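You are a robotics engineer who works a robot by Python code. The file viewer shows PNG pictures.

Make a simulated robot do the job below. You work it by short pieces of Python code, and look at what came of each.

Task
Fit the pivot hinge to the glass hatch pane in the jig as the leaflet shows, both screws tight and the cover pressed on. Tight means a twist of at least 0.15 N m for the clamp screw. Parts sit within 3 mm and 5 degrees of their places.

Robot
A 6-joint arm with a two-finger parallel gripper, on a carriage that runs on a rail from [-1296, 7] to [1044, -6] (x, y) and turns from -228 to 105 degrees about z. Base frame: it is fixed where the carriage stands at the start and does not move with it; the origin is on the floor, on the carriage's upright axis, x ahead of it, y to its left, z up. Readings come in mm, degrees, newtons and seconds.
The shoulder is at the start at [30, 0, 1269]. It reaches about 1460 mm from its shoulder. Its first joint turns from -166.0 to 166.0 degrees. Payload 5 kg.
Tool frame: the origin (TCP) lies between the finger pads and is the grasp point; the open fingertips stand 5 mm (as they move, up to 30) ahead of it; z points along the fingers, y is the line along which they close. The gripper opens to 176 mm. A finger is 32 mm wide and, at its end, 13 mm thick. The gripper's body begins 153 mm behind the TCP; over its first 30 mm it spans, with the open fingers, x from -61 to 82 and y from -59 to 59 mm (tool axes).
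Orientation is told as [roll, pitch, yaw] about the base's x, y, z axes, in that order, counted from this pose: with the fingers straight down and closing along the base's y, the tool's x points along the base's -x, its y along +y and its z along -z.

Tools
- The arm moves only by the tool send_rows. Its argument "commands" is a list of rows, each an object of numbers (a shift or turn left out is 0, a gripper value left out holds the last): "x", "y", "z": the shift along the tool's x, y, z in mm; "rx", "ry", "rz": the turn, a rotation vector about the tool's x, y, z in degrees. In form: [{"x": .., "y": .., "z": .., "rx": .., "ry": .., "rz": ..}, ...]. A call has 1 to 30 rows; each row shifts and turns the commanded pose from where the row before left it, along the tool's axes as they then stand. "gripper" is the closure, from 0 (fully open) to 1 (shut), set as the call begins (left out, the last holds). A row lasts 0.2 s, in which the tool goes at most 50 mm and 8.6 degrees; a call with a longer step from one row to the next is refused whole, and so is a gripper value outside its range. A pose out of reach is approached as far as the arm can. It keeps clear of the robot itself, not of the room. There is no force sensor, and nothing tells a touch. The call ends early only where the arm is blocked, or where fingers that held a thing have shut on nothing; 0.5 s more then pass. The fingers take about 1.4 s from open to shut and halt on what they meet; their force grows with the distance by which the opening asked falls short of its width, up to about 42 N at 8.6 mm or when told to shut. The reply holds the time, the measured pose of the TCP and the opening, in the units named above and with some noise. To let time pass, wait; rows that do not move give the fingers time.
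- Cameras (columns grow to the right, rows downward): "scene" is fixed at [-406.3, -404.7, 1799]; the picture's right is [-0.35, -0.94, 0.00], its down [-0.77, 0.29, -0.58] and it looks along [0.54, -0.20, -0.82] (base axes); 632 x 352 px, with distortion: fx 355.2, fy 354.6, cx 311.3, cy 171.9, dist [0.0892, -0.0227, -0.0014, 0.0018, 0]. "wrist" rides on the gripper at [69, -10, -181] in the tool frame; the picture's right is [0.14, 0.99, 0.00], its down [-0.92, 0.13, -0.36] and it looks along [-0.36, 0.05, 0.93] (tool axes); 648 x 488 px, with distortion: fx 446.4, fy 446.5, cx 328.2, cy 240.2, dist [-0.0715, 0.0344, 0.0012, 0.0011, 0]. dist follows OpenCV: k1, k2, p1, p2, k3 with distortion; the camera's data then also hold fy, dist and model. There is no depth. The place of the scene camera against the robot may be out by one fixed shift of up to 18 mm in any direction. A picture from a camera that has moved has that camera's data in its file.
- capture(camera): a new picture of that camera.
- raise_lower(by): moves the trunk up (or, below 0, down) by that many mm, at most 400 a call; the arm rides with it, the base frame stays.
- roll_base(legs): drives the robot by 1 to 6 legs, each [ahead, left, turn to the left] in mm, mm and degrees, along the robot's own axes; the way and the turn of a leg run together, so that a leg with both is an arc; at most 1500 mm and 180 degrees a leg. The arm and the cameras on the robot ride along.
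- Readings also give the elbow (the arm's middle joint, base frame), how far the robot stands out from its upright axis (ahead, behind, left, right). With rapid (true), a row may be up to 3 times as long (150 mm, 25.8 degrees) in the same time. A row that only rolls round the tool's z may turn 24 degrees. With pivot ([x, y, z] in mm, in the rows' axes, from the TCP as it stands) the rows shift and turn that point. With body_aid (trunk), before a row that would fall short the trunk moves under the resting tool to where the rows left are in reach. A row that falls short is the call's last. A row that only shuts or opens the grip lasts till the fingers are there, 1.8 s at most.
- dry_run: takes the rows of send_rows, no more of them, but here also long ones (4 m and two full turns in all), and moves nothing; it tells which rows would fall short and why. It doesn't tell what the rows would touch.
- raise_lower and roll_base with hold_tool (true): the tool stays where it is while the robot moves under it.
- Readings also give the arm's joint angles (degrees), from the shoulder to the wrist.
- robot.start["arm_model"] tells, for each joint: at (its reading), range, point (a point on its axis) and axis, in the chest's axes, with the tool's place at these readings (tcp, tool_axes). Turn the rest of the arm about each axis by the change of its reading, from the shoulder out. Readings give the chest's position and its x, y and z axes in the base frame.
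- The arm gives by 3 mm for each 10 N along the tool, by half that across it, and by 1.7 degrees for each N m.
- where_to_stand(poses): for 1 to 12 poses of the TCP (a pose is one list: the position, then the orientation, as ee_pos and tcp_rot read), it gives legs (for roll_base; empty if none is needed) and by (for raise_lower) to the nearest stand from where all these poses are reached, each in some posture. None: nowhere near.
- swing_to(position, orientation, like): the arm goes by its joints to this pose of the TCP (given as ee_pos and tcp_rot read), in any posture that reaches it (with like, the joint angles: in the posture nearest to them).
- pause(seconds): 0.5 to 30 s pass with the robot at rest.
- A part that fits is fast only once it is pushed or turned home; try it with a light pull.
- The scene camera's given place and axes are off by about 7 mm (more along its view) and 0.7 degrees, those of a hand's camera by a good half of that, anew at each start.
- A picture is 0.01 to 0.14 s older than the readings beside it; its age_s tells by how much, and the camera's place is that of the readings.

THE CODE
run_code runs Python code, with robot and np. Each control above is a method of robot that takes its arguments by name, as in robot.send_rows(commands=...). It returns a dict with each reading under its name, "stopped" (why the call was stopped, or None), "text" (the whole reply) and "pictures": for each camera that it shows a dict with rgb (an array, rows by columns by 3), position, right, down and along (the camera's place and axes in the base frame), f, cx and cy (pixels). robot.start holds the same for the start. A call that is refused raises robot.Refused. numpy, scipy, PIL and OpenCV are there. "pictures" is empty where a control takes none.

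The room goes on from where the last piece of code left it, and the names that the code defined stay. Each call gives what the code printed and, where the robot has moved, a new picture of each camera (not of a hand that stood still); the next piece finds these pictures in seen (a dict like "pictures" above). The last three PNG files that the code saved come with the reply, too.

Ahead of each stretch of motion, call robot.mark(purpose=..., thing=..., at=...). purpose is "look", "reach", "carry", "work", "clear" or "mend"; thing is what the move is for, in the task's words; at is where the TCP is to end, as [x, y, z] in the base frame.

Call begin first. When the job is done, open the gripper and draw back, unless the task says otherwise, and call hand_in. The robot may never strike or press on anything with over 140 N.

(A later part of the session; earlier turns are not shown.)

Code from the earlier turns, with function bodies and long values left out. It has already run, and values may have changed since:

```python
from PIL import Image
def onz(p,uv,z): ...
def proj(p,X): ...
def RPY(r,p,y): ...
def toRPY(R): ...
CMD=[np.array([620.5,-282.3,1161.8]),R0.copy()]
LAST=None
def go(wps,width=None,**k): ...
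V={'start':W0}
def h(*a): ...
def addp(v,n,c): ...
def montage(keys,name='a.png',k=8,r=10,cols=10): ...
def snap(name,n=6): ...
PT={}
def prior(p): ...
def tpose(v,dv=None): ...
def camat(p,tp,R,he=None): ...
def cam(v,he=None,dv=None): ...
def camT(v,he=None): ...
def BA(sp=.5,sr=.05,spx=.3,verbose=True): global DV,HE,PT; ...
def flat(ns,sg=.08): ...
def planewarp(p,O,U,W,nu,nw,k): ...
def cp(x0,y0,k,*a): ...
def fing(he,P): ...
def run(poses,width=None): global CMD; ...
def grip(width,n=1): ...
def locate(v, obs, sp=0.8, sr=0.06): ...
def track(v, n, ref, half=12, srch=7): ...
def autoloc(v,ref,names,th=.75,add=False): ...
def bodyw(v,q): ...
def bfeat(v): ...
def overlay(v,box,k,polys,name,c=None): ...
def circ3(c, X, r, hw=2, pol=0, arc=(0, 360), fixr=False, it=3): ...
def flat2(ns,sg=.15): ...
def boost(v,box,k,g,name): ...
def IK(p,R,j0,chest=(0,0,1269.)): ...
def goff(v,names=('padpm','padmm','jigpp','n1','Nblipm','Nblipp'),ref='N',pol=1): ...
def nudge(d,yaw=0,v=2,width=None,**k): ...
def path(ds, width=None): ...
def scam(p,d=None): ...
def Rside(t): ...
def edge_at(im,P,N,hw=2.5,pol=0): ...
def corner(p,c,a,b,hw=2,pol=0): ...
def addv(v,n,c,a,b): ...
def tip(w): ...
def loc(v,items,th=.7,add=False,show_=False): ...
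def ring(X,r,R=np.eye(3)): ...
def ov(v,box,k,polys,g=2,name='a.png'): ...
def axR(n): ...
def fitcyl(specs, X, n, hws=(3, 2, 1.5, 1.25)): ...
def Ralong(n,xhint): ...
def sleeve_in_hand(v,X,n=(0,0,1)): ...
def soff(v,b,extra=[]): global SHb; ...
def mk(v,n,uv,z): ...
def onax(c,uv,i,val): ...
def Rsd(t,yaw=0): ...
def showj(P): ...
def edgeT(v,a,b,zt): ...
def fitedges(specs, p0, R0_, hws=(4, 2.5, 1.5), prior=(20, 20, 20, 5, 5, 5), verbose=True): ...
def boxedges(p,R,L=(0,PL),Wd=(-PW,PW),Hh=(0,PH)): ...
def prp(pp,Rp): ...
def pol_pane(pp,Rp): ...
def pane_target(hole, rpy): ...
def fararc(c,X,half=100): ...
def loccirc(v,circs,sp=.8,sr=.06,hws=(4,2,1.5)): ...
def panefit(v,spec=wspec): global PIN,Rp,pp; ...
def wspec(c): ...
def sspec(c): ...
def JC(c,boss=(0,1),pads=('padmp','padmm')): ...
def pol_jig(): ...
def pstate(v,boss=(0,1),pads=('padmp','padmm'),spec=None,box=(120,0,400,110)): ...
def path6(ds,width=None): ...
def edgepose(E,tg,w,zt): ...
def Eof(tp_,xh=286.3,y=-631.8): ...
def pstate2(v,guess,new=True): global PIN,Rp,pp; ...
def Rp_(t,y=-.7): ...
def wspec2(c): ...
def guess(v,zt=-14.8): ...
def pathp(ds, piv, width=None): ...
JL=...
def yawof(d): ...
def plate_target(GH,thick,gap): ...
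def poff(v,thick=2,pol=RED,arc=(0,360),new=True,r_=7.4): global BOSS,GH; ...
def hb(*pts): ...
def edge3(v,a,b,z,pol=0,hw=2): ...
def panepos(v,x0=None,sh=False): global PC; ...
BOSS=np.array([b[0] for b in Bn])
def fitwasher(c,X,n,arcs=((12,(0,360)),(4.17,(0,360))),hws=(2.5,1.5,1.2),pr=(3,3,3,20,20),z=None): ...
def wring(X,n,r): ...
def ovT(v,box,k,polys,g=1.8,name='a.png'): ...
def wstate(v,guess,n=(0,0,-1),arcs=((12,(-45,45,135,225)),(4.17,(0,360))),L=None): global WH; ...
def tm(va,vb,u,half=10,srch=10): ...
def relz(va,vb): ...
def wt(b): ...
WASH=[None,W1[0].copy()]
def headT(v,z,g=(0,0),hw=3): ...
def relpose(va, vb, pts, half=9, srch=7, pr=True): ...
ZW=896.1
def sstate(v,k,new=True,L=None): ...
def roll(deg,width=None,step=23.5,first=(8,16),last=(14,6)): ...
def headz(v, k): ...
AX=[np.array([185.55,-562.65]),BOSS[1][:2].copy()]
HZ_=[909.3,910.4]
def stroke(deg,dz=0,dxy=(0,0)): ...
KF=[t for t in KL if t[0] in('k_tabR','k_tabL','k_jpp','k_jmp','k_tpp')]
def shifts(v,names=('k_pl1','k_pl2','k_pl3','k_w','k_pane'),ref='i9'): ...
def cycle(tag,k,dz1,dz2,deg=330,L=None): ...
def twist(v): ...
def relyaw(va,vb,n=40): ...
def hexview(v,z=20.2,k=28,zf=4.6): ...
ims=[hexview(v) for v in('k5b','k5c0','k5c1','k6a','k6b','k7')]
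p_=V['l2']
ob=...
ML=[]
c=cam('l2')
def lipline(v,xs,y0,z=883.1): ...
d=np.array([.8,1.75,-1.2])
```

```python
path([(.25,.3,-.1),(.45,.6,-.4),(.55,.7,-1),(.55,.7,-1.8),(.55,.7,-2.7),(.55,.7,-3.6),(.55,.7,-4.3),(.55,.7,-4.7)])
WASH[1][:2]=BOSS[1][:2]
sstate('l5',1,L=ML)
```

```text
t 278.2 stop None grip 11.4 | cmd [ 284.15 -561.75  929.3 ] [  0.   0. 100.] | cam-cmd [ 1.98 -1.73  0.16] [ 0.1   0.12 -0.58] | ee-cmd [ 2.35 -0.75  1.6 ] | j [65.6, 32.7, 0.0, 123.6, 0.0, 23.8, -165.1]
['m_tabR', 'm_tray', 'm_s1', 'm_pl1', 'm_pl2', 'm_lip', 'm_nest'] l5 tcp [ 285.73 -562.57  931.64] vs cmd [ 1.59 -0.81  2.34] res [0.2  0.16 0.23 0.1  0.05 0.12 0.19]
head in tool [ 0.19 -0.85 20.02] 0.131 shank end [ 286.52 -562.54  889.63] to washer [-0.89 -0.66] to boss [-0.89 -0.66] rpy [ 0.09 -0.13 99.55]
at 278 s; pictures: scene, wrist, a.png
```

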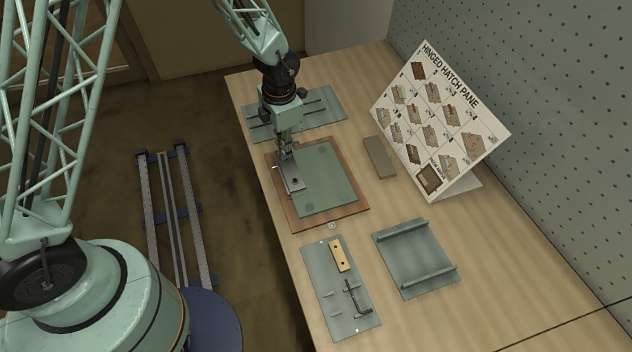

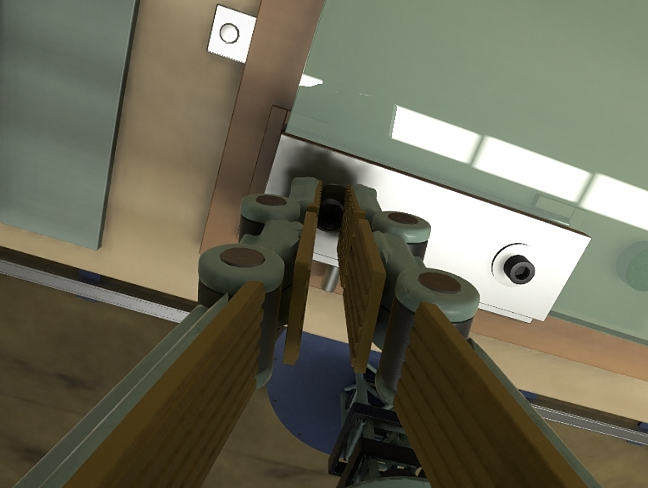

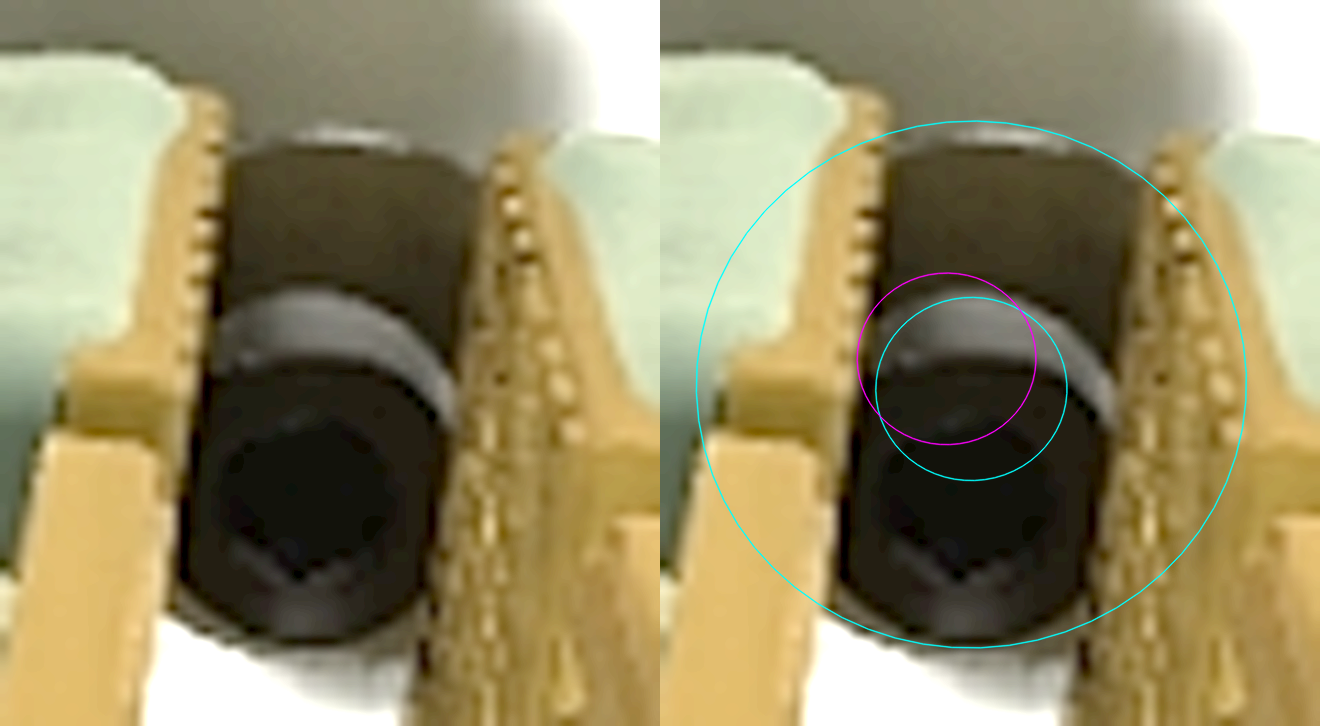

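```python
robot.mark(purpose="work",thing="second screw",at=[285.6,-563.2,924.5])
r=roll(-330,step=20,first=(5,8,14));n=len(r)
path([(0,-.25,-.4 if i<1 else (-.8 if i<n-1 else -1.0),x[3]) for i,x in enumerate(r)])
snap('l6',20);loc('l6',ML+KF,th=.6)
Image.fromarray(np.hstack([boost(v,(302,178,358,244),9,4.5,None) for v in('l5','l6')])).save('a.png')
```

```text
t 282.8 stop None grip 11.6 | cmd [ 284.15 -562.    928.3 ] [  0.   0. 130.] | cam-cmd [ 1.65 -0.55  0.5 ] [-0.04 -0.19 -0.57] | ee-cmd [ 1.55 -0.3   1.4 ] | j [65.6, 32.8, 0.0, 123.8, 0.3, 23.3, 164.6]
['m_tray', 'm_pl1', 'm_pl2', 'm_nest', 'k_jpp'] l6 tcp [ 285.56 -562.94  930.14] vs cmd [ 1.42 -0.94  1.84] res [0.94 0.32 0.11 0.26 0.33]
at 283 s; pictures: scene, wrist, a.png
```

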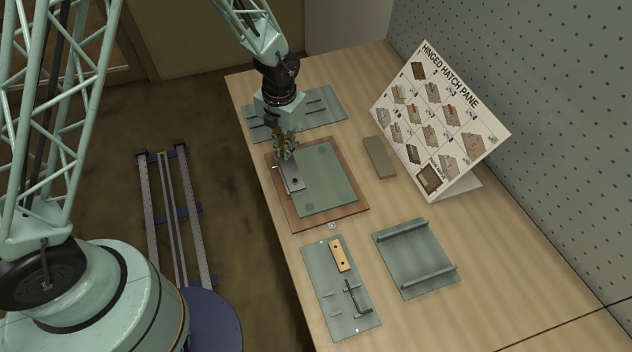

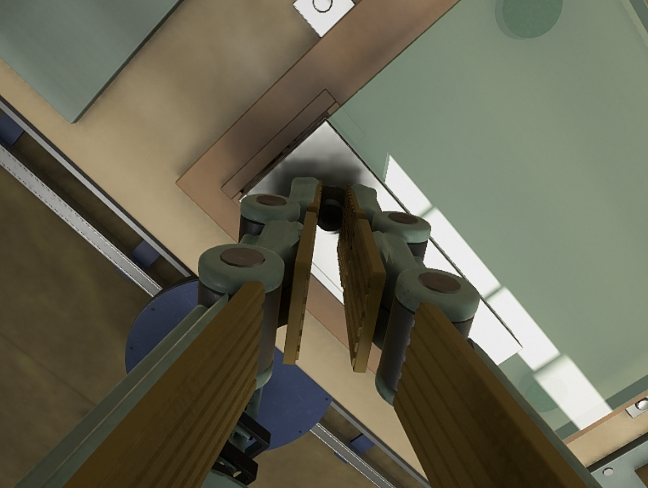

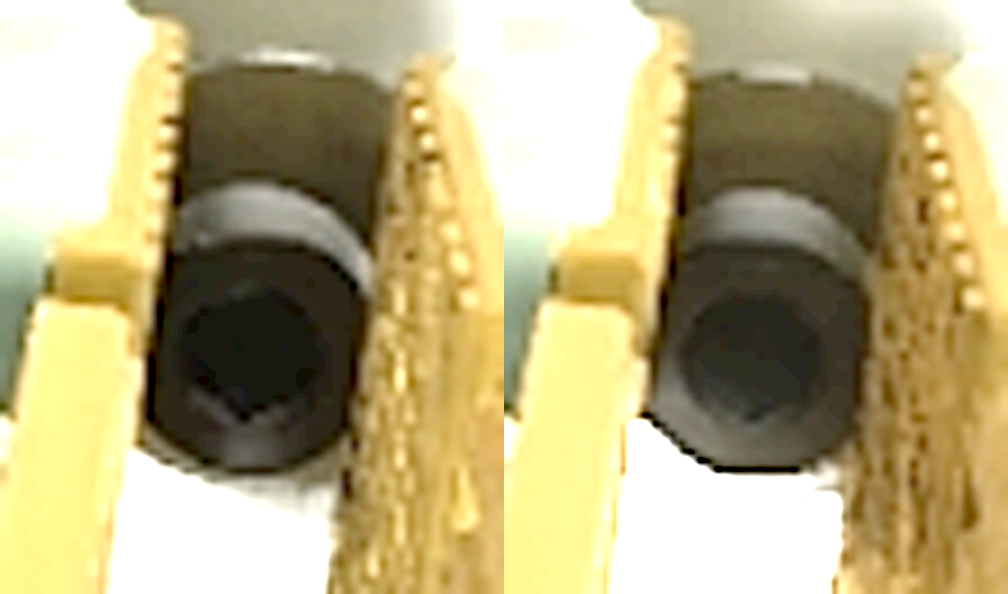

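```python
AX[1]=np.array([285.63,-563.2]);HZ_[1]=909.3
MF=[t for t in ML if t[0] in('m_s1','m_pl1','m_pl2','m_lip','m_tabR','m_tray','m_nest')]
def shifts(v,names=('m_tabR','m_tray','m_pl1','m_pl2'),ref='l2'):
    o={}
    for n in names:
        uv,sc=track(v,n,ref)
        if sc>.55: o[n]=np.round((onz(cam(v),uv,PT[n][2])-PT[n])[:2],2).tolist()
    print(o)
grip(21);stroke(330,dz=-.9)
snap('l7',20);loc('l7',ML,th=.6);t=headz('l7',1)
ims=[np.hstack([boost(v,(302,178,358,244),8,4.5,None) for v in('l5','l6','l7')])]
if np.abs(t[:2]).max()<1.1 and 17<t[2]<21.5: ims.append(cycle('l8',1,-.8,-.4,L=ML))
Image.fromarray(np.vstack(ims)).save('a.png')
```

```text
t 283.5 stop None grip 20.8 | cmd [ 284.15 -562.    928.3 ] [  0.   0. 130.] | cam-cmd [ 0.57 -0.26 -1.74] [-0.02 -0.03 -0.6 ] | ee-cmd [ 1.05 -0.1   0.2 ] | j [65.6, 33.0, 0.0, 123.8, 0.2, 23.3, 164.8]
t 288.0 stop None grip 20.8 | cmd [ 284.15 -562.    927.4 ] [  0.   0. 100.] | cam-cmd [ 0.38 -2.   -0.76] [-0.1   0.4  -0.05] | ee-cmd [ 1.05 -0.3   1.  ] | j [65.4, 33.0, 0.0, 123.7, -0.9, 23.4, -164.7]
['m_tabR', 'm_tray', 'm_s1', 'm_pl1', 'm_pl2', 'm_lip', 'm_nest'] l7 tcp [ 285.45 -563.02  927.95] vs cmd [ 1.3  -1.02  0.55] res [0.32 0.15 0.16 0.19 0.08 0.28 0.13]
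head top [ 285.8  -563.14  909.72] in tool [ 0.17 -0.44 18.23]
t 288.9 stop None grip 13.1 | cmd [ 284.15 -562.    927.4 ] [  0.   0. 100.] | cam-cmd [ 0.92 -0.93 -0.36] [ 0.09  0.35 -0.47] | ee-cmd [ 1.45 -0.4   0.7 ] | j [65.4, 33.0, 0.0, 123.7, -0.7, 23.3, -164.4]
['m_tabR', 'm_tray', 'm_s1', 'm_pl1', 'm_pl2', 'm_lip', 'm_nest'] l8a tcp [ 285.89 -563.33  927.6 ] vs cmd [ 1.75 -1.33  0.2 ] res [0.33 0.25 0.16 0.13 0.06 0.29 0.21]
t 293.4 stop None grip 13.1 | cmd [ 284.15 -562.    926.6 ] [  0.   0. 130.] | cam-cmd [ 1.66 -0.98 -1.13] [ 0.18  0.02 -0.75] | ee-cmd [ 0.85 -0.2  -1.3 ] | j [65.6, 33.2, 0.0, 123.7, 0.4, 23.3, 164.7]
t 293.9 stop None grip 21.2 | cmd [ 284.15 -562.    926.6 ] [  0.   0. 130.] | cam-cmd [ 0.23 -1.37 -2.11] [ 0.27  0.07 -0.43] | ee-cmd [ 0.15 -0.6  -1.1 ] | j [65.7, 33.2, 0.0, 123.7, 0.2, 23.3, 164.4]
t 298.4 stop None grip 21.2 | cmd [ 284.15 -562.    926.2 ] [  0.   0. 100.] | cam-cmd [ 0.62 -0.85 -0.46] [-0.17  0.07  0.03] | ee-cmd [ 0.35 -0.6  -1.2 ] | j [65.6, 33.2, 0.0, 123.9, -0.1, 22.9, -165.6]
['m_tabR', 'm_tray', 'm_s1', 'm_pl1', 'm_pl2', 'm_lip', 'm_nest'] l8 tcp [ 284.89 -563.24  925.6 ] vs cmd [ 0.74 -1.24 -0.6 ] res [0.3  0.21 0.1  0.22 0.08 0.22 0.18]
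{'m_tabR': [-0.12, -0.04], 'm_tray': [0.02, -0.16], 'm_pl1': [-0.03, 0.11], 'm_pl2': [0.0, 0.0]}
head top [ 285.8  -563.14  908.91] in tool [ 0.03 -0.93 16.69]
at 298 s; pictures: scene, wrist, a.png
```

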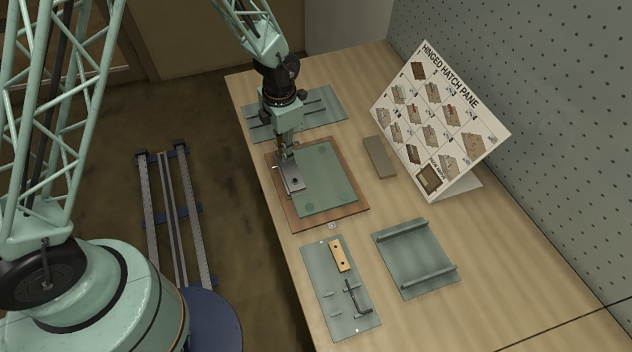

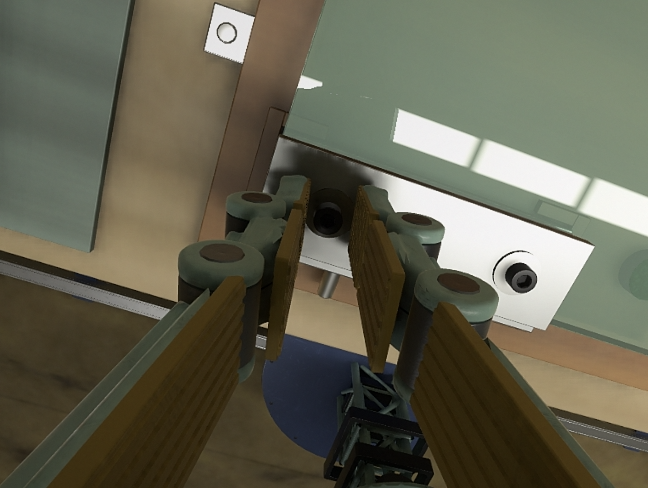

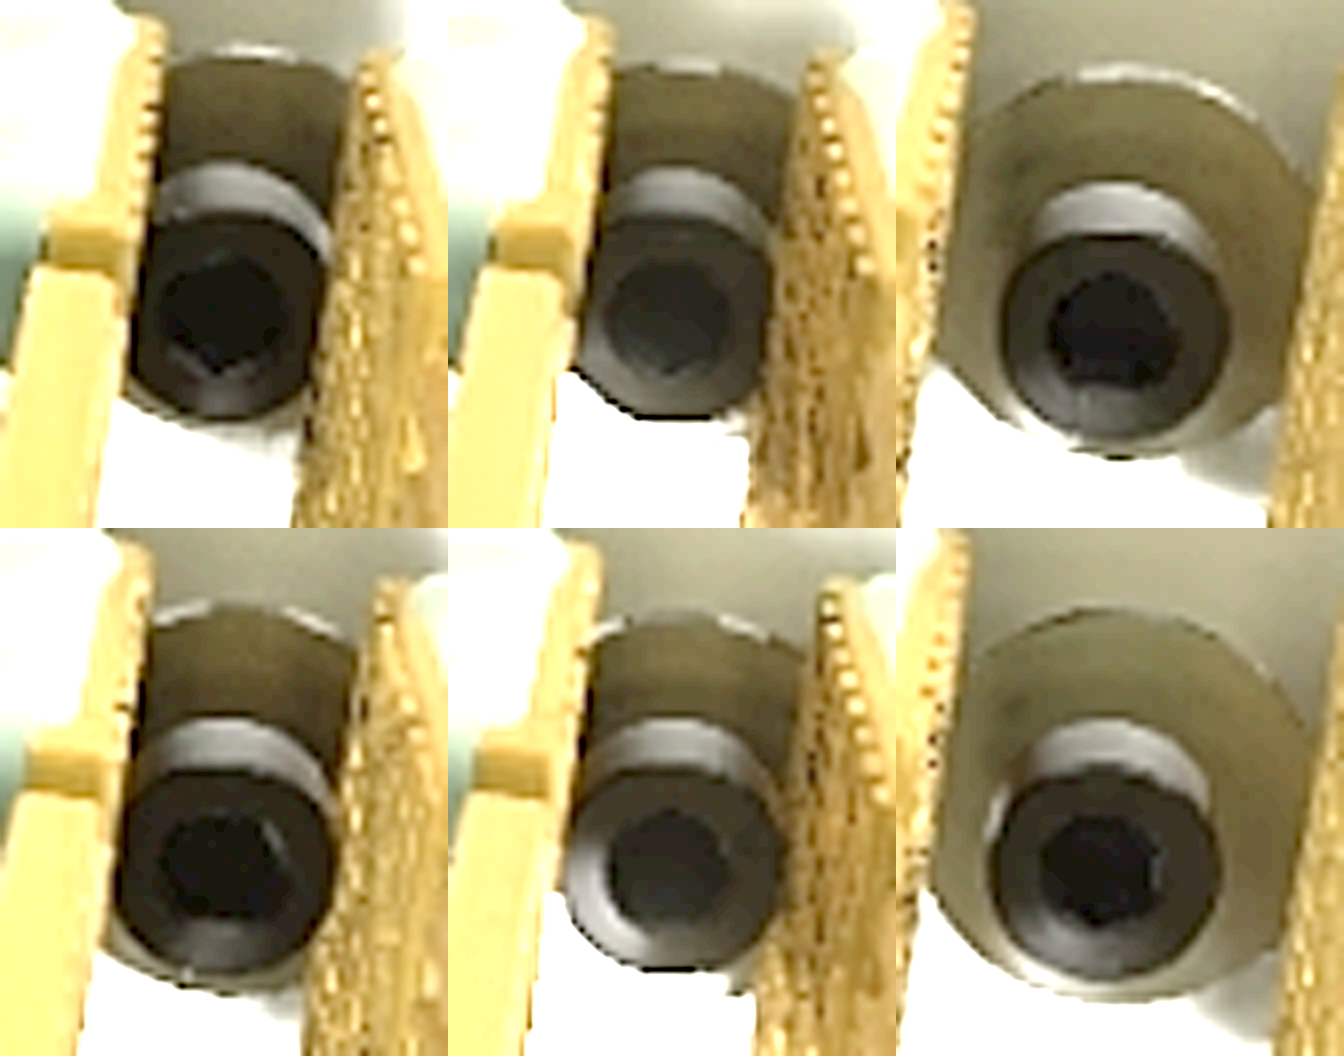

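```python
def cycle(tag,k,dz1,dz2,deg=330,L=None,dxy=(0,0)):
    if np.any(dxy): path([(dxy[0]*.55,dxy[1]*.55,0),(dxy[0],dxy[1],0),(dxy[0],dxy[1],0)],width=7)
    else: grip(7)
    snap(tag+'a',8);loc(tag+'a',L,th=.6)
    stroke(-deg,dz=dz1)
    snap(tag+'b',12)
    grip(21)
    stroke(deg,dz=dz2)
    snap(tag,20);loc(tag,L,th=.6);shifts(tag);HZ_[k]-=1.1;headz(tag,k)
    return np.hstack([boost(v,(302,178,358,244),8,4.5,None) for v in(tag+'a',tag+'b',tag)])
ims=[cycle('l9',1,-.7,0,L=ML,dxy=(.35,0)),cycle('m1',1,-.6,0,L=ML)]
Image.fromarray(np.vstack(ims)).save('a.png')
```

```text
t 300.0 stop None grip 13.2 | cmd [ 284.5 -562.   926.2] [  0.   0. 100.] | cam-cmd [ 0.97 -0.7  -1.59] [-0.06 -0.06 -0.55] | ee-cmd [ 0.2 -0.2 -2.3] | j [65.6, 33.1, 0.0, 123.9, 0.1, 22.9, -165.2]
['m_tabR', 'm_tray', 'm_s1', 'm_pl1', 'm_pl2', 'm_lip', 'm_nest'] l9a tcp [ 285.66 -563.13  925.69] vs cmd [ 1.17 -1.13 -0.51] res [0.22 0.13 0.11 0.2  0.04 0.23 0.18]
t 304.4 stop None grip 13.2 | cmd [ 284.5 -562.   925.5] [  0.   0. 130.] | cam-cmd [ 0.14 -1.07 -2.67] [ 0.51  0.23 -0.37] | ee-cmd [ 0.2 -0.3 -2. ] | j [65.6, 33.3, 0.0, 123.5, 0.1, 23.7, 164.5]
t 305.5 stop None grip 20.6 | cmd [ 284.5 -562.   925.5] [  0.   0. 130.] | cam-cmd [-0.01 -1.08  0.2 ] [ 0.32 -0.07 -0.38] | ee-cmd [ 0.8 -2.2  1.3] | j [65.7, 33.1, 0.0, 123.8, 0.5, 23.3, 164.2]
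t 309.9 stop None grip 20.6 | cmd [ 284.5 -562.   925.5] [  0.   0. 100.] | cam-cmd [ 1.81  0.02 -0.86] [ 0.13  0.26 -0.07] | ee-cmd [2.9 0.3 0.4] | j [65.4, 33.2, 0.0, 123.7, -0.4, 23.4, -165.0]
['m_tabR', 'm_tray', 'm_s1', 'm_pl1', 'm_pl2', 'm_lip', 'm_nest'] l9 tcp [ 286.8  -562.43  926.26] vs cmd [ 2.31 -0.42  0.76] res [0.22 0.33 0.12 0.22 0.14 0.33 0.13]
{'m_tabR': [-0.12, -0.04], 'm_tray': [0.14, 0.05], 'm_pl1': [0.07, 0.14], 'm_pl2': [0.0, 0.0]}
head top [ 285.85 -563.12  907.69] in tool [ 0.57  1.   18.57]
t 310.7 stop None grip 12.9 | cmd [ 284.5 -562.   925.5] [  0.   0. 100.] | cam-cmd [ 1.67 -0.97  0.14] [ 0.18  0.33 -0.16] | ee-cmd [ 2.4 -0.1  0. ] | j [65.4, 33.2, 0.0, 123.7, -0.5, 23.3, -164.9]
['m_tabR', 'm_tray', 'm_s1', 'm_pl1', 'm_pl2', 'm_lip', 'm_nest'] m1a tcp [ 286.07 -563.02  926.29] vs cmd [ 1.57 -1.02  0.79] res [0.63 0.08 0.18 0.82 0.22 0.41 0.47]
t 315.7 stop None grip 12.5 | cmd [ 284.5 -562.   924.9] [  0.   0. 130.] | cam-cmd [ 1.8  -1.41 -0.59] [ 0.19  0.17 -0.24] | ee-cmd [ 1.  -0.4  0. ] | j [65.5, 33.3, 0.0, 123.7, -0.2, 23.2, 164.8]
t 317.0 stop None grip 21.4 | cmd [ 284.5 -562.   924.9] [  0.   0. 130.] | cam-cmd [ 1.25 -1.32 -1.55] [ 0.07  0.21 -0.18] | ee-cmd [ 1.8  0.5 -0.6] | j [65.5, 33.3, 0.0, 123.7, -0.2, 23.3, 164.8]
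t 321.5 stop None grip 21.4 | cmd [ 284.5 -562.   924.9] [  0.   0. 100.] | cam-cmd [ 2.58 -0.34 -0.89] [-0.1   0.08 -0.25] | ee-cmd [ 2.3 -1.5  0.7] | j [65.4, 33.2, 0.0, 123.8, -0.2, 22.9, -165.1]
['m_tabR', 'm_tray', 'm_s1', 'm_pl1', 'm_pl2', 'm_lip', 'm_nest'] m1 tcp [ 286.42 -562.74  925.84] vs cmd [ 1.93 -0.74  0.94] res [0.42 0.08 0.12 0.49 0.05 0.15 0.32]
{'m_tabR': [-0.21, -0.19], 'm_tray': [-0.0, -0.0], 'm_pl1': [0.21, 0.07], 'm_pl2': [0.0, 0.0]}
head top [ 286.02 -563.06  906.47] in tool [ 0.21  0.43 19.37]
at 322 s; pictures: scene, wrist, a.png
```

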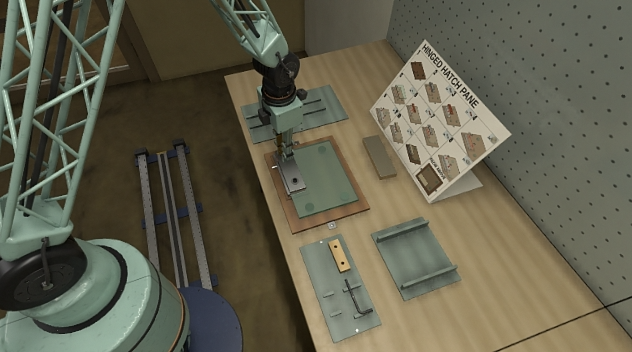

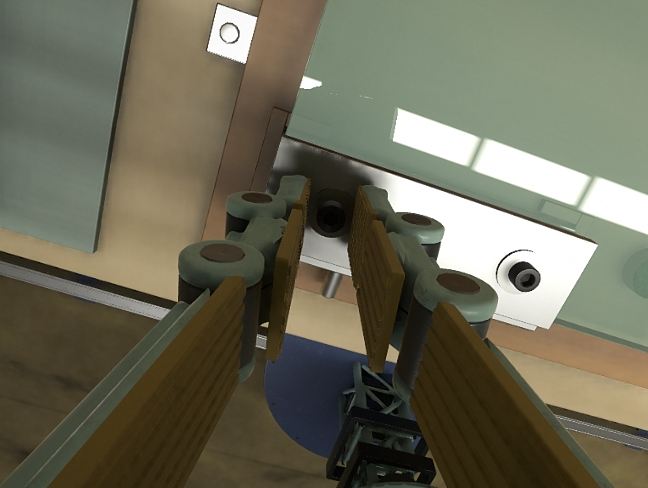

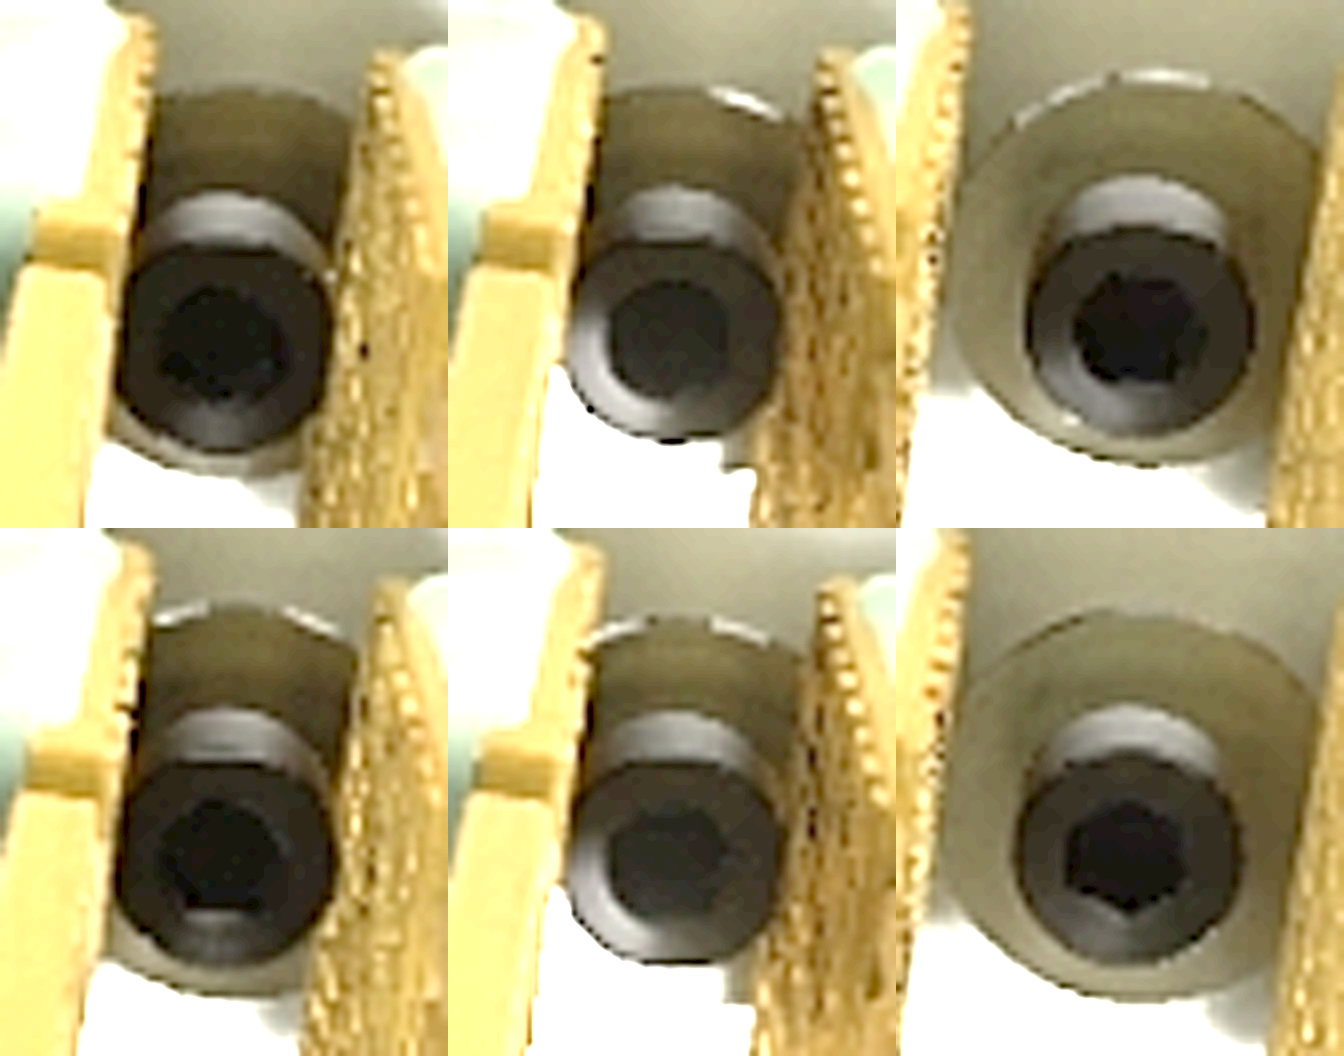

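```python
im=cycle('m2',1,-.3,.3,deg=300,L=ML)
Image.fromarray(im).save('a.png');hexview('m2',z=tpose('m2')[0][2]-HZ_[1]);
```

```text
t 322.1 stop None grip 12.4 | cmd [ 284.5 -562.   924.9] [  0.   0. 100.] | cam-cmd [ 2.02 -0.63 -1.01] [ 0.03  0.15 -0.23] | ee-cmd [ 1.8 -1.7  0.4] | j [65.5, 33.2, 0.0, 123.9, -0.2, 22.9, -165.1]
['m_tabR', 'm_tray', 'm_s1', 'm_pl1', 'm_pl2', 'm_lip', 'm_nest'] m2a tcp [ 286.03 -563.17  925.5 ] vs cmd [ 1.54 -1.17  0.6 ] res [0.51 0.12 0.2  0.79 0.1  0.41 0.56]
t 326.1 stop None grip 11.7 | cmd [ 284.5 -562.   924.6] [  0.   0. 160.] | cam-cmd [ 2.09 -0.01 -0.34] [-0.05 -0.11 -0.67] | ee-cmd [ 2.  -1.8  0.8] | j [65.6, 33.2, 0.0, 123.9, 0.3, 22.9, 134.7]
t 326.6 stop None grip 20.4 | cmd [ 284.5 -562.   924.6] [  0.   0. 160.] | cam-cmd [ 1.36 -0.11  0.42] [ 0.12  0.41 -0.38] | ee-cmd [ 0.5 -0.4 -0.2] | j [65.5, 33.3, 0.0, 123.7, -0.5, 23.3, 135.3]
t 330.6 stop None grip 20.4 | cmd [ 284.5 -562.   924.9] [  0.   0. 100.] | cam-cmd [ 1.42 -1.23  0.28] [-0.05  0.35 -0.08] | ee-cmd [ 1.2 -0.7  0.4] | j [65.4, 33.2, 0.0, 123.6, -0.8, 23.3, -164.6]
['m_tabR', 'm_tray', 'm_s1', 'm_pl1', 'm_pl2', 'm_lip', 'm_nest'] m2 tcp [ 285.44 -563.53  926.22] vs cmd [ 0.95 -1.53  1.32] res [0.33 0.05 0.13 0.44 0.19 0.25 0.39]
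{'m_tabR': [-0.21, -0.19], 'm_tray': [-0.0, -0.0], 'm_pl1': [0.21, 0.07], 'm_pl2': [0.0, 0.0]}
head top [ 285.93 -563.09  905.52] in tool [-0.35 -0.68 20.7 ]
m2 hex cw of flats-aligned 1.0 cmd yaw 100 grip 20.4
at 331 s; pictures: scene, wrist, a.png
```

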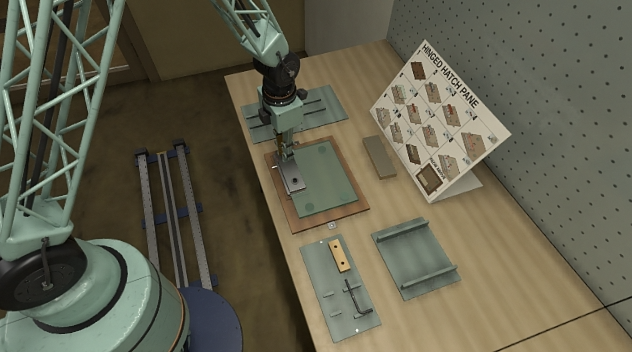

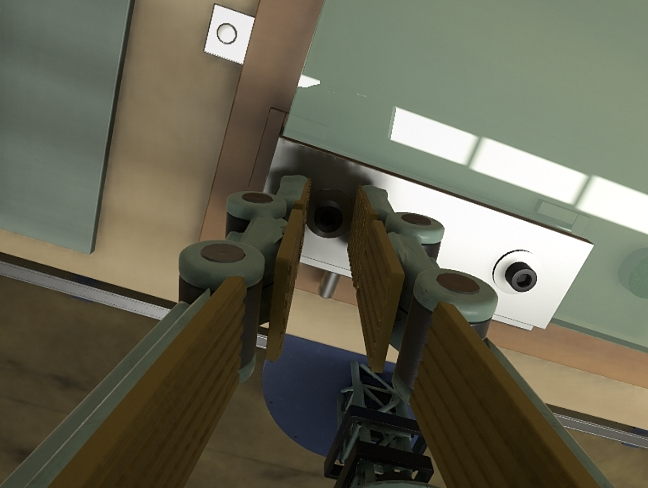

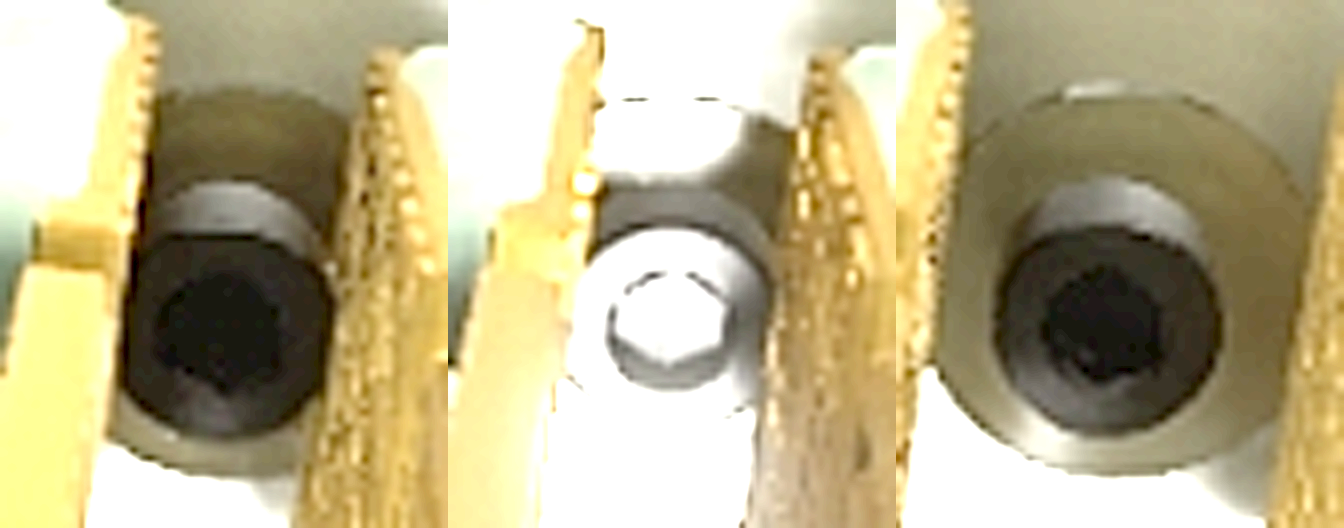

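```python
path([(.1,.1,-.3),(.2,.15,-.5),(.2,.15,-.5)],width=0)
stroke(-175,dz=-.5)
def twist(v):
    snap(v,20);loc(v,JL+KF+ML[:2],th=.6);lag=(toRPY(tpose(v)[1])[2]-toRPY(CMD[1])[2]+180)%360-180;print('yaw lag %.2f'%lag,'grip',V[v]['grip'])
    return lag,boost(v,(306,192,354,240),9,4,None)
lag,im=twist('m3');ims=[im]
if lag<.1 and LAST['grip_width']<12:
    path([(0,0,0,-x) for x in (7,14,19,22,23.5,24)]);lag,im=twist('m4');ims.append(im)
Image.fromarray(np.hstack(ims)).save('a.png')
```

```text
t 331.7 stop None grip 11.1 | cmd [ 284.7  -561.85  924.4 ] [  0.   0. 100.] | cam-cmd [ 1.58 -1.44  0.57] [-0.04  0.3  -0.08] | ee-cmd [ 1.3  -0.85  0.8 ] | j [65.4, 33.2, 0.0, 123.6, -0.7, 23.3, -164.7]
t 334.3 stop None grip 11.1 | cmd [ 284.7  -561.85  923.9 ] [  0.   0. -75.] | cam-cmd [ 1.69 -0.39 -0.07] [ 0.01 -0.08 -0.18] | ee-cmd [1.   0.05 0.4 ] | j [65.5, 33.2, 0.0, 123.9, 0.1, 22.9, 9.4]
['n6', 'jigpp', 'jigpm', 'k_jpp', 'm_tray'] m3 tcp [ 285.45 -562.16  924.33] vs cmd [ 0.76 -0.31  0.43] res [0.58 0.6  1.07 0.13 0.98]
yaw lag -0.08 grip 11.1
t 335.7 stop None grip 11.7 | cmd [ 284.7  -561.85  923.9 ] [  0.   0. -99.] | cam-cmd [ 0.98 -0.18  0.23] [ 0.23  0.15 -0.07] | ee-cmd [1.3  0.05 0.3 ] | j [65.6, 33.3, 0.0, 123.7, 0.1, 23.2, 33.3]
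['n1', 'n6', 'jigpp', 'trays', 'k_jpp', 'm_tray'] m4 tcp [ 286.34 -562.1   924.12] vs cmd [ 1.64 -0.25  0.22] res [0.21 0.48 0.45 0.71 0.17 1.15]
yaw lag -0.08 grip 11.7
at 336 s; pictures: scene, wrist, a.png
```

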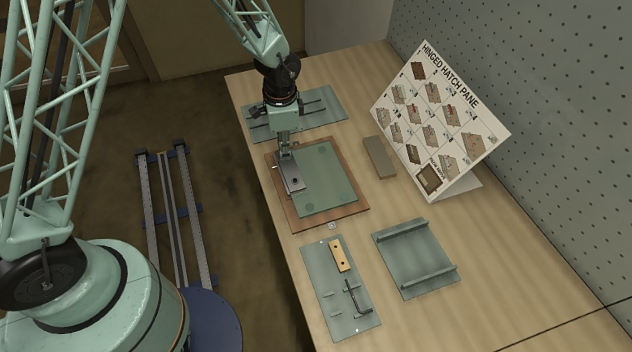

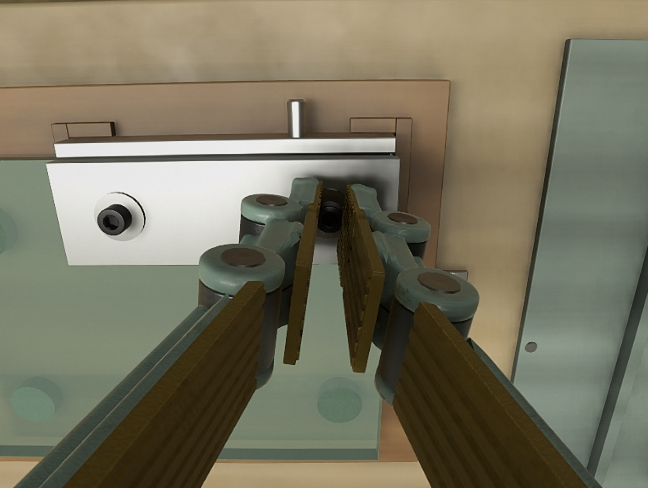

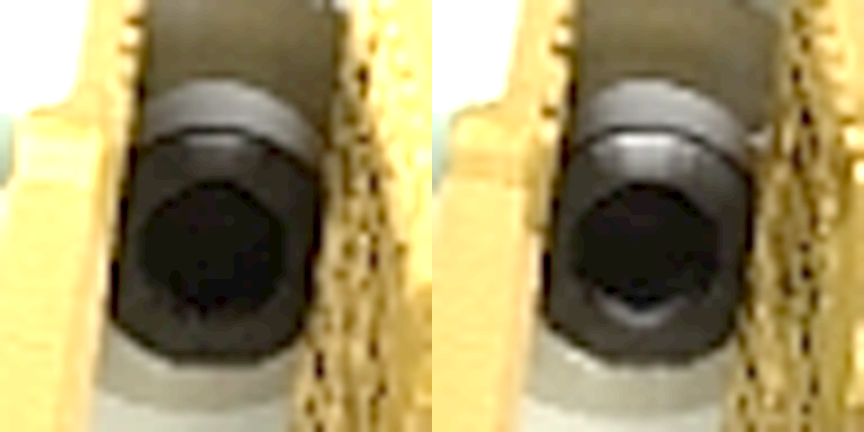

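```python
ims=[]
for i in range(3):
    path([(0,0,0,-3),(0,0,0,-6),(0,0,0,-8.5),(0,0,0,-10)]);lag,im=twist('m5%d'%i);ims.append(im);last='m5%d'%i
    if lag>.3 or LAST['grip_width']>12.3: break
Image.fromarray(np.hstack(ims)).save('a.png')
```

```text
t 336.8 stop None grip 11.7 | cmd [ 284.7  -561.85  923.9 ] [   0.    0. -109.] | cam-cmd [0.13 0.68 0.38] [0.14 0.16 0.07] | ee-cmd [1.4  0.05 0.3 ] | j [65.5, 33.3, 0.0, 123.7, -0.2, 23.2, 43.6]
['n1', 'tabR', 'n6', 'jigpp', 'trays', 'k_tabR', 'k_jpp'] m50 tcp [ 286.3  -562.09  924.46] vs cmd [ 1.6  -0.24  0.56] res [0.31 0.36 0.29 0.22 0.9  0.23 0.4 ]
yaw lag 0.10 grip 11.7
t 337.8 stop None grip 12.0 | cmd [ 284.7  -561.85  923.9 ] [   0.    0. -119.] | cam-cmd [ 1.73  0.49 -0.11] [0.17 0.19 0.34] | ee-cmd [1.5  0.05 0.3 ] | j [65.5, 33.3, 0.0, 123.8, -0.2, 23.2, 53.2]
['n1', 'tabR', 'n6', 'jigpp', 'trays', 'k_jpp'] m51 tcp [ 286.63 -562.19  924.31] vs cmd [ 1.93 -0.34  0.41] res [0.01 0.5  0.4  0.64 0.47 1.28]
yaw lag 0.43 grip 12.0
at 338 s; pictures: scene, wrist, a.png
```

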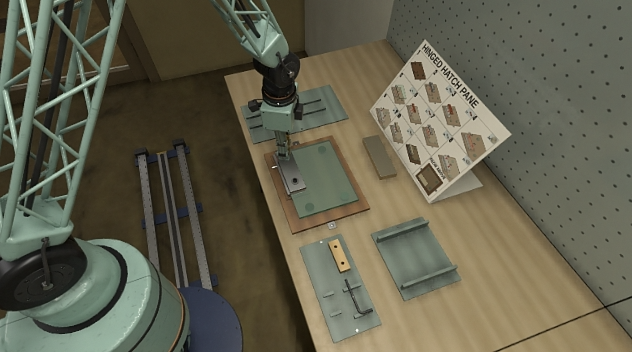

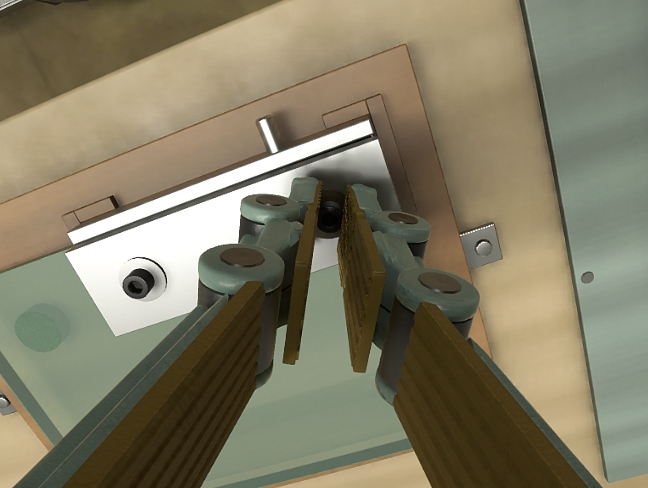

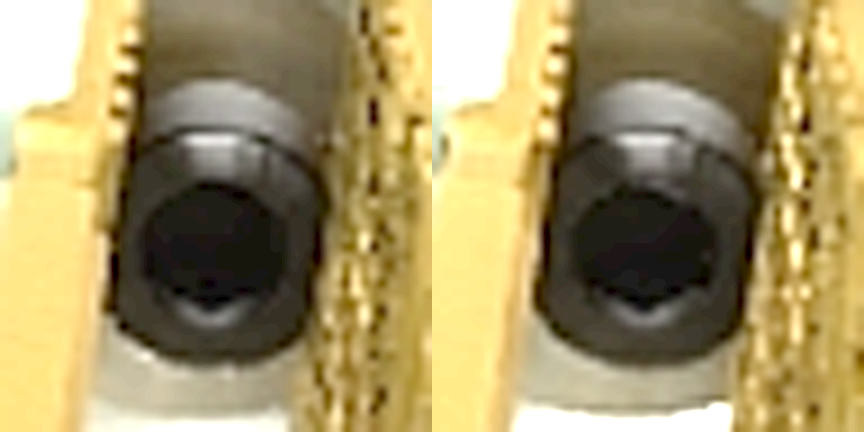

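```python
robot.mark(purpose="clear",thing="second screw",at=[285.6,-563,940])
grip(23)
twist('m6');relyaw(last,'m6')
c=cam('m6');s2=circ3(c,[285.9,-562.8,904.3],6.53,fixr=True,arc=(150,330));s1=circ3(c,[186,-562.2,904.3],6.53,fixr=True,arc=(110,290));print(s1,s2)
robot.mark(purpose="reach",thing="first screw",at=[185.9,-562.3,924.5])
p=CMD[0].copy();R86=RPY(0,0,-86);T=np.r_[s1[0][:2],924.5]-[.6,.2,.2]
go([(p+[0,0,19],RPY(0,0,-114)),(T+[0,0,19],RPY(0,0,-89)),(T+[0,0,3],R86)],v=35,w=8.4,blend=9)
path([(0,0,-1.5),(0,0,-2.5),(0,0,-3)])
twist('m7');p,R=tpose('m7');t=headT('m7',p[2]-904.3);print(t)
Image.fromarray(hexview('m7',z=p[2]-904.3)).save('a.png')
```

```text
t 338.5 stop None grip 22.6 | cmd [ 284.7  -561.85  923.9 ] [   0.    0. -119.] | cam-cmd [ 1.76 -0.19 -1.73] [ 0.    0.17 -0.22] | ee-cmd [ 0.9   0.85 -1.3 ] | j [65.5, 33.4, 0.0, 123.8, -0.2, 23.0, 53.8]
['n1', 'tabR', 'n6', 'jigpp', 'trays', 'k_tabR', 'k_jpp', 'm_tabR'] m6 tcp [ 286.57 -561.94  923.15] vs cmd [ 1.88 -0.09 -0.75] res [0.23 0.32 0.42 0.61 1.01 0.13 1.56 0.38]
yaw lag -0.20 grip 22.6
m51 m6 [ 0.41  0.68  0.6  -0.83  0.11 -0.11] 0.37
(array([ 186.87, -561.72,  904.3 ]), 6.53, 0.001, 45) (array([ 286.33, -562.14,  904.3 ]), 6.53, 0.029, 45)
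t 340.2 stop None grip 22.6 | cmd [ 186.27 -561.92  927.3 ] [  0.   0. -86.] | cam-cmd [ 0.4   0.61 -1.11] [ 0.16  0.06 -0.26] | ee-cmd [ 2.13 -0.08 -0.1 ] | j [74.3, 31.5, 0.0, 128.0, -0.2, 20.6, 12.0]
t 341.2 stop None grip 22.6 | cmd [ 186.27 -561.92  924.3 ] [  0.   0. -86.] | cam-cmd [ 0.94 -1.07 -2.34] [ 0.05  0.31 -0.39] | ee-cmd [ 0.93 -0.68 -2.  ] | j [74.2, 31.9, 0.0, 128.0, -0.7, 20.3, 12.7]
['jigmp', 'n1', 'tabL', 'tabR', 'n5', 'n6', 'k_tabR', 'k_tabL', 'k_jmp'] m7 tcp [ 187.76 -562.46  923.35] vs cmd [ 1.49 -0.53 -0.95] res [0.3  0.79 0.35 0.14 0.17 0.14 0.22 0.15 0.2 ]
yaw lag -0.41 grip 22.6
(array([ 0.73, -1.89, 19.05]), 6.53, 0.052, 48)
m7 hex cw of flats-aligned -4.9 cmd yaw -86 grip 22.6
at 341 s; pictures: scene, wrist, a.png
```

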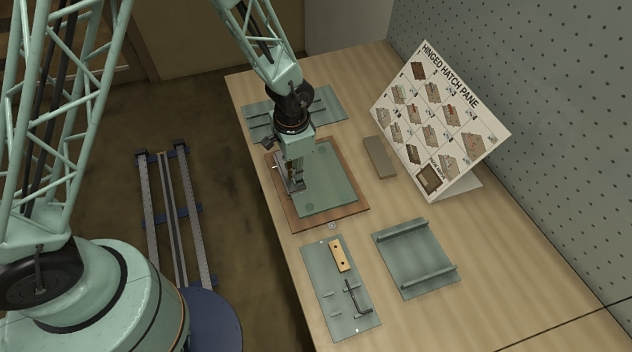

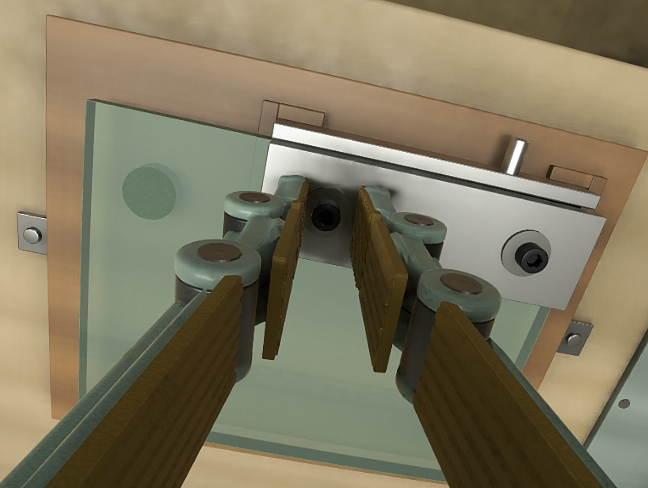

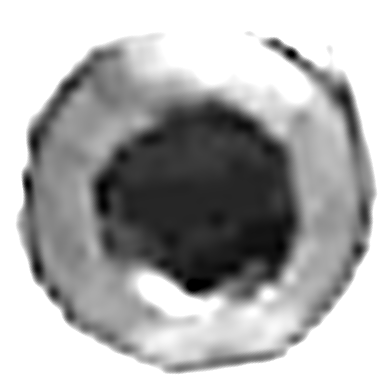

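```python
d=np.array([-1.2,.35,.8])
path([tuple(d*k) for k in (.35,.7,1)])
twist('m8');p,R=tpose('m8');t=headT('m8',p[2]-904.3)[0];print(t)
if abs(t[1])<.9:
    robot.mark(purpose="work",thing="first screw",at=[185.9,-562,924.3])
    grip(0)
    path([(0,0,0,-2.5),(0,0,0,-4.5),(0,0,0,-6),(0,0,0,-7)]);lag,im=twist('m9');Image.fromarray(im).save('a.png')
```

```text
t 341.9 stop None grip 22.6 | cmd [ 185.07 -561.57  925.1 ] [  0.   0. -86.] | cam-cmd [ 1.73 -0.37 -0.97] [ 0.1   0.21 -0.44] | ee-cmd [ 2.33 -0.83 -1.4 ] | j [74.3, 31.8, 0.0, 128.1, -0.6, 20.3, 12.5]
['jigmp', 'n1', 'tabL', 'tabR', 'n5', 'n6', 'k_tabR', 'k_tabL', 'k_jmp'] m8 tcp [ 186.94 -562.12  924.76] vs cmd [ 1.87 -0.55 -0.34] res [0.22 0.93 0.23 0.2  0.19 0.13 0.13 0.28 0.25]
yaw lag -0.38 grip 22.6
[ 0.19 -1.07 20.46]
at 342 s; pictures: scene, wrist
```

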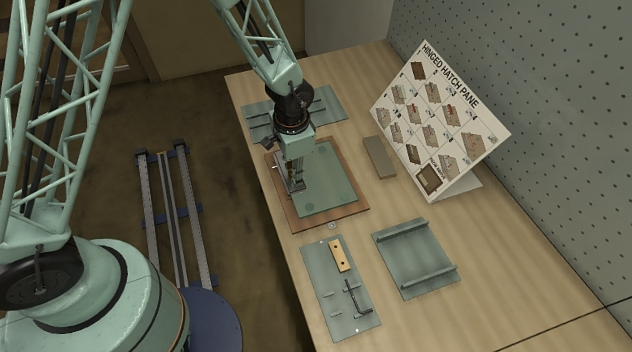

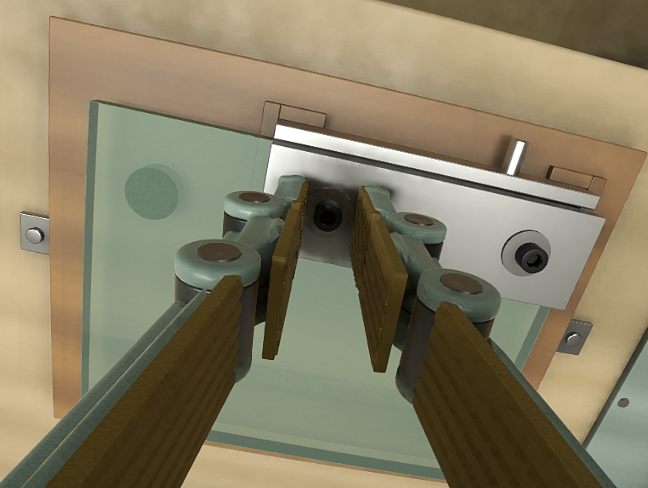

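```python
robot.mark(purpose="work",thing="first screw",at=[185.9,-562,924.5])
path([(-.35,0,0),(-.6,0,0),(-.6,0,0)],width=0)
path([(0,0,0,-2.5),(0,0,0,-4.5),(0,0,0,-6),(0,0,0,-7)]);lag,im=twist('m9');Image.fromarray(im).save('a.png')
```

```text
t 343.1 stop None grip 11.5 | cmd [ 184.47 -561.57  925.1 ] [  0.   0. -86.] | cam-cmd [ 0.69  0.04 -1.22] [ 0.07  0.15 -0.37] | ee-cmd [ 1.43  0.07 -0.5 ] | j [74.4, 31.7, 0.0, 128.2, -0.5, 20.2, 12.4]
t 344.3 stop None grip 11.5 | cmd [ 184.47 -561.57  925.1 ] [  0.   0. -93.] | cam-cmd [-0.46  0.37 -1.3 ] [-0.01  0.09  0.26] | ee-cmd [ 1.33  0.07 -0.4 ] | j [74.4, 31.7, 0.0, 128.2, -0.2, 20.1, 18.3]
['jigmp', 'n1', 'tabL', 'tabR', 'n5', 'n6', 'k_tabR', 'k_tabL', 'k_jmp'] m9 tcp [ 186.05 -561.57  924.77] vs cmd [ 1.58 -0.   -0.33] res [0.28 0.76 0.32 0.09 0.22 0.13 0.03 0.2  0.15]
yaw lag 0.39 grip 11.5
at 344 s; pictures: scene, wrist, a.png
```

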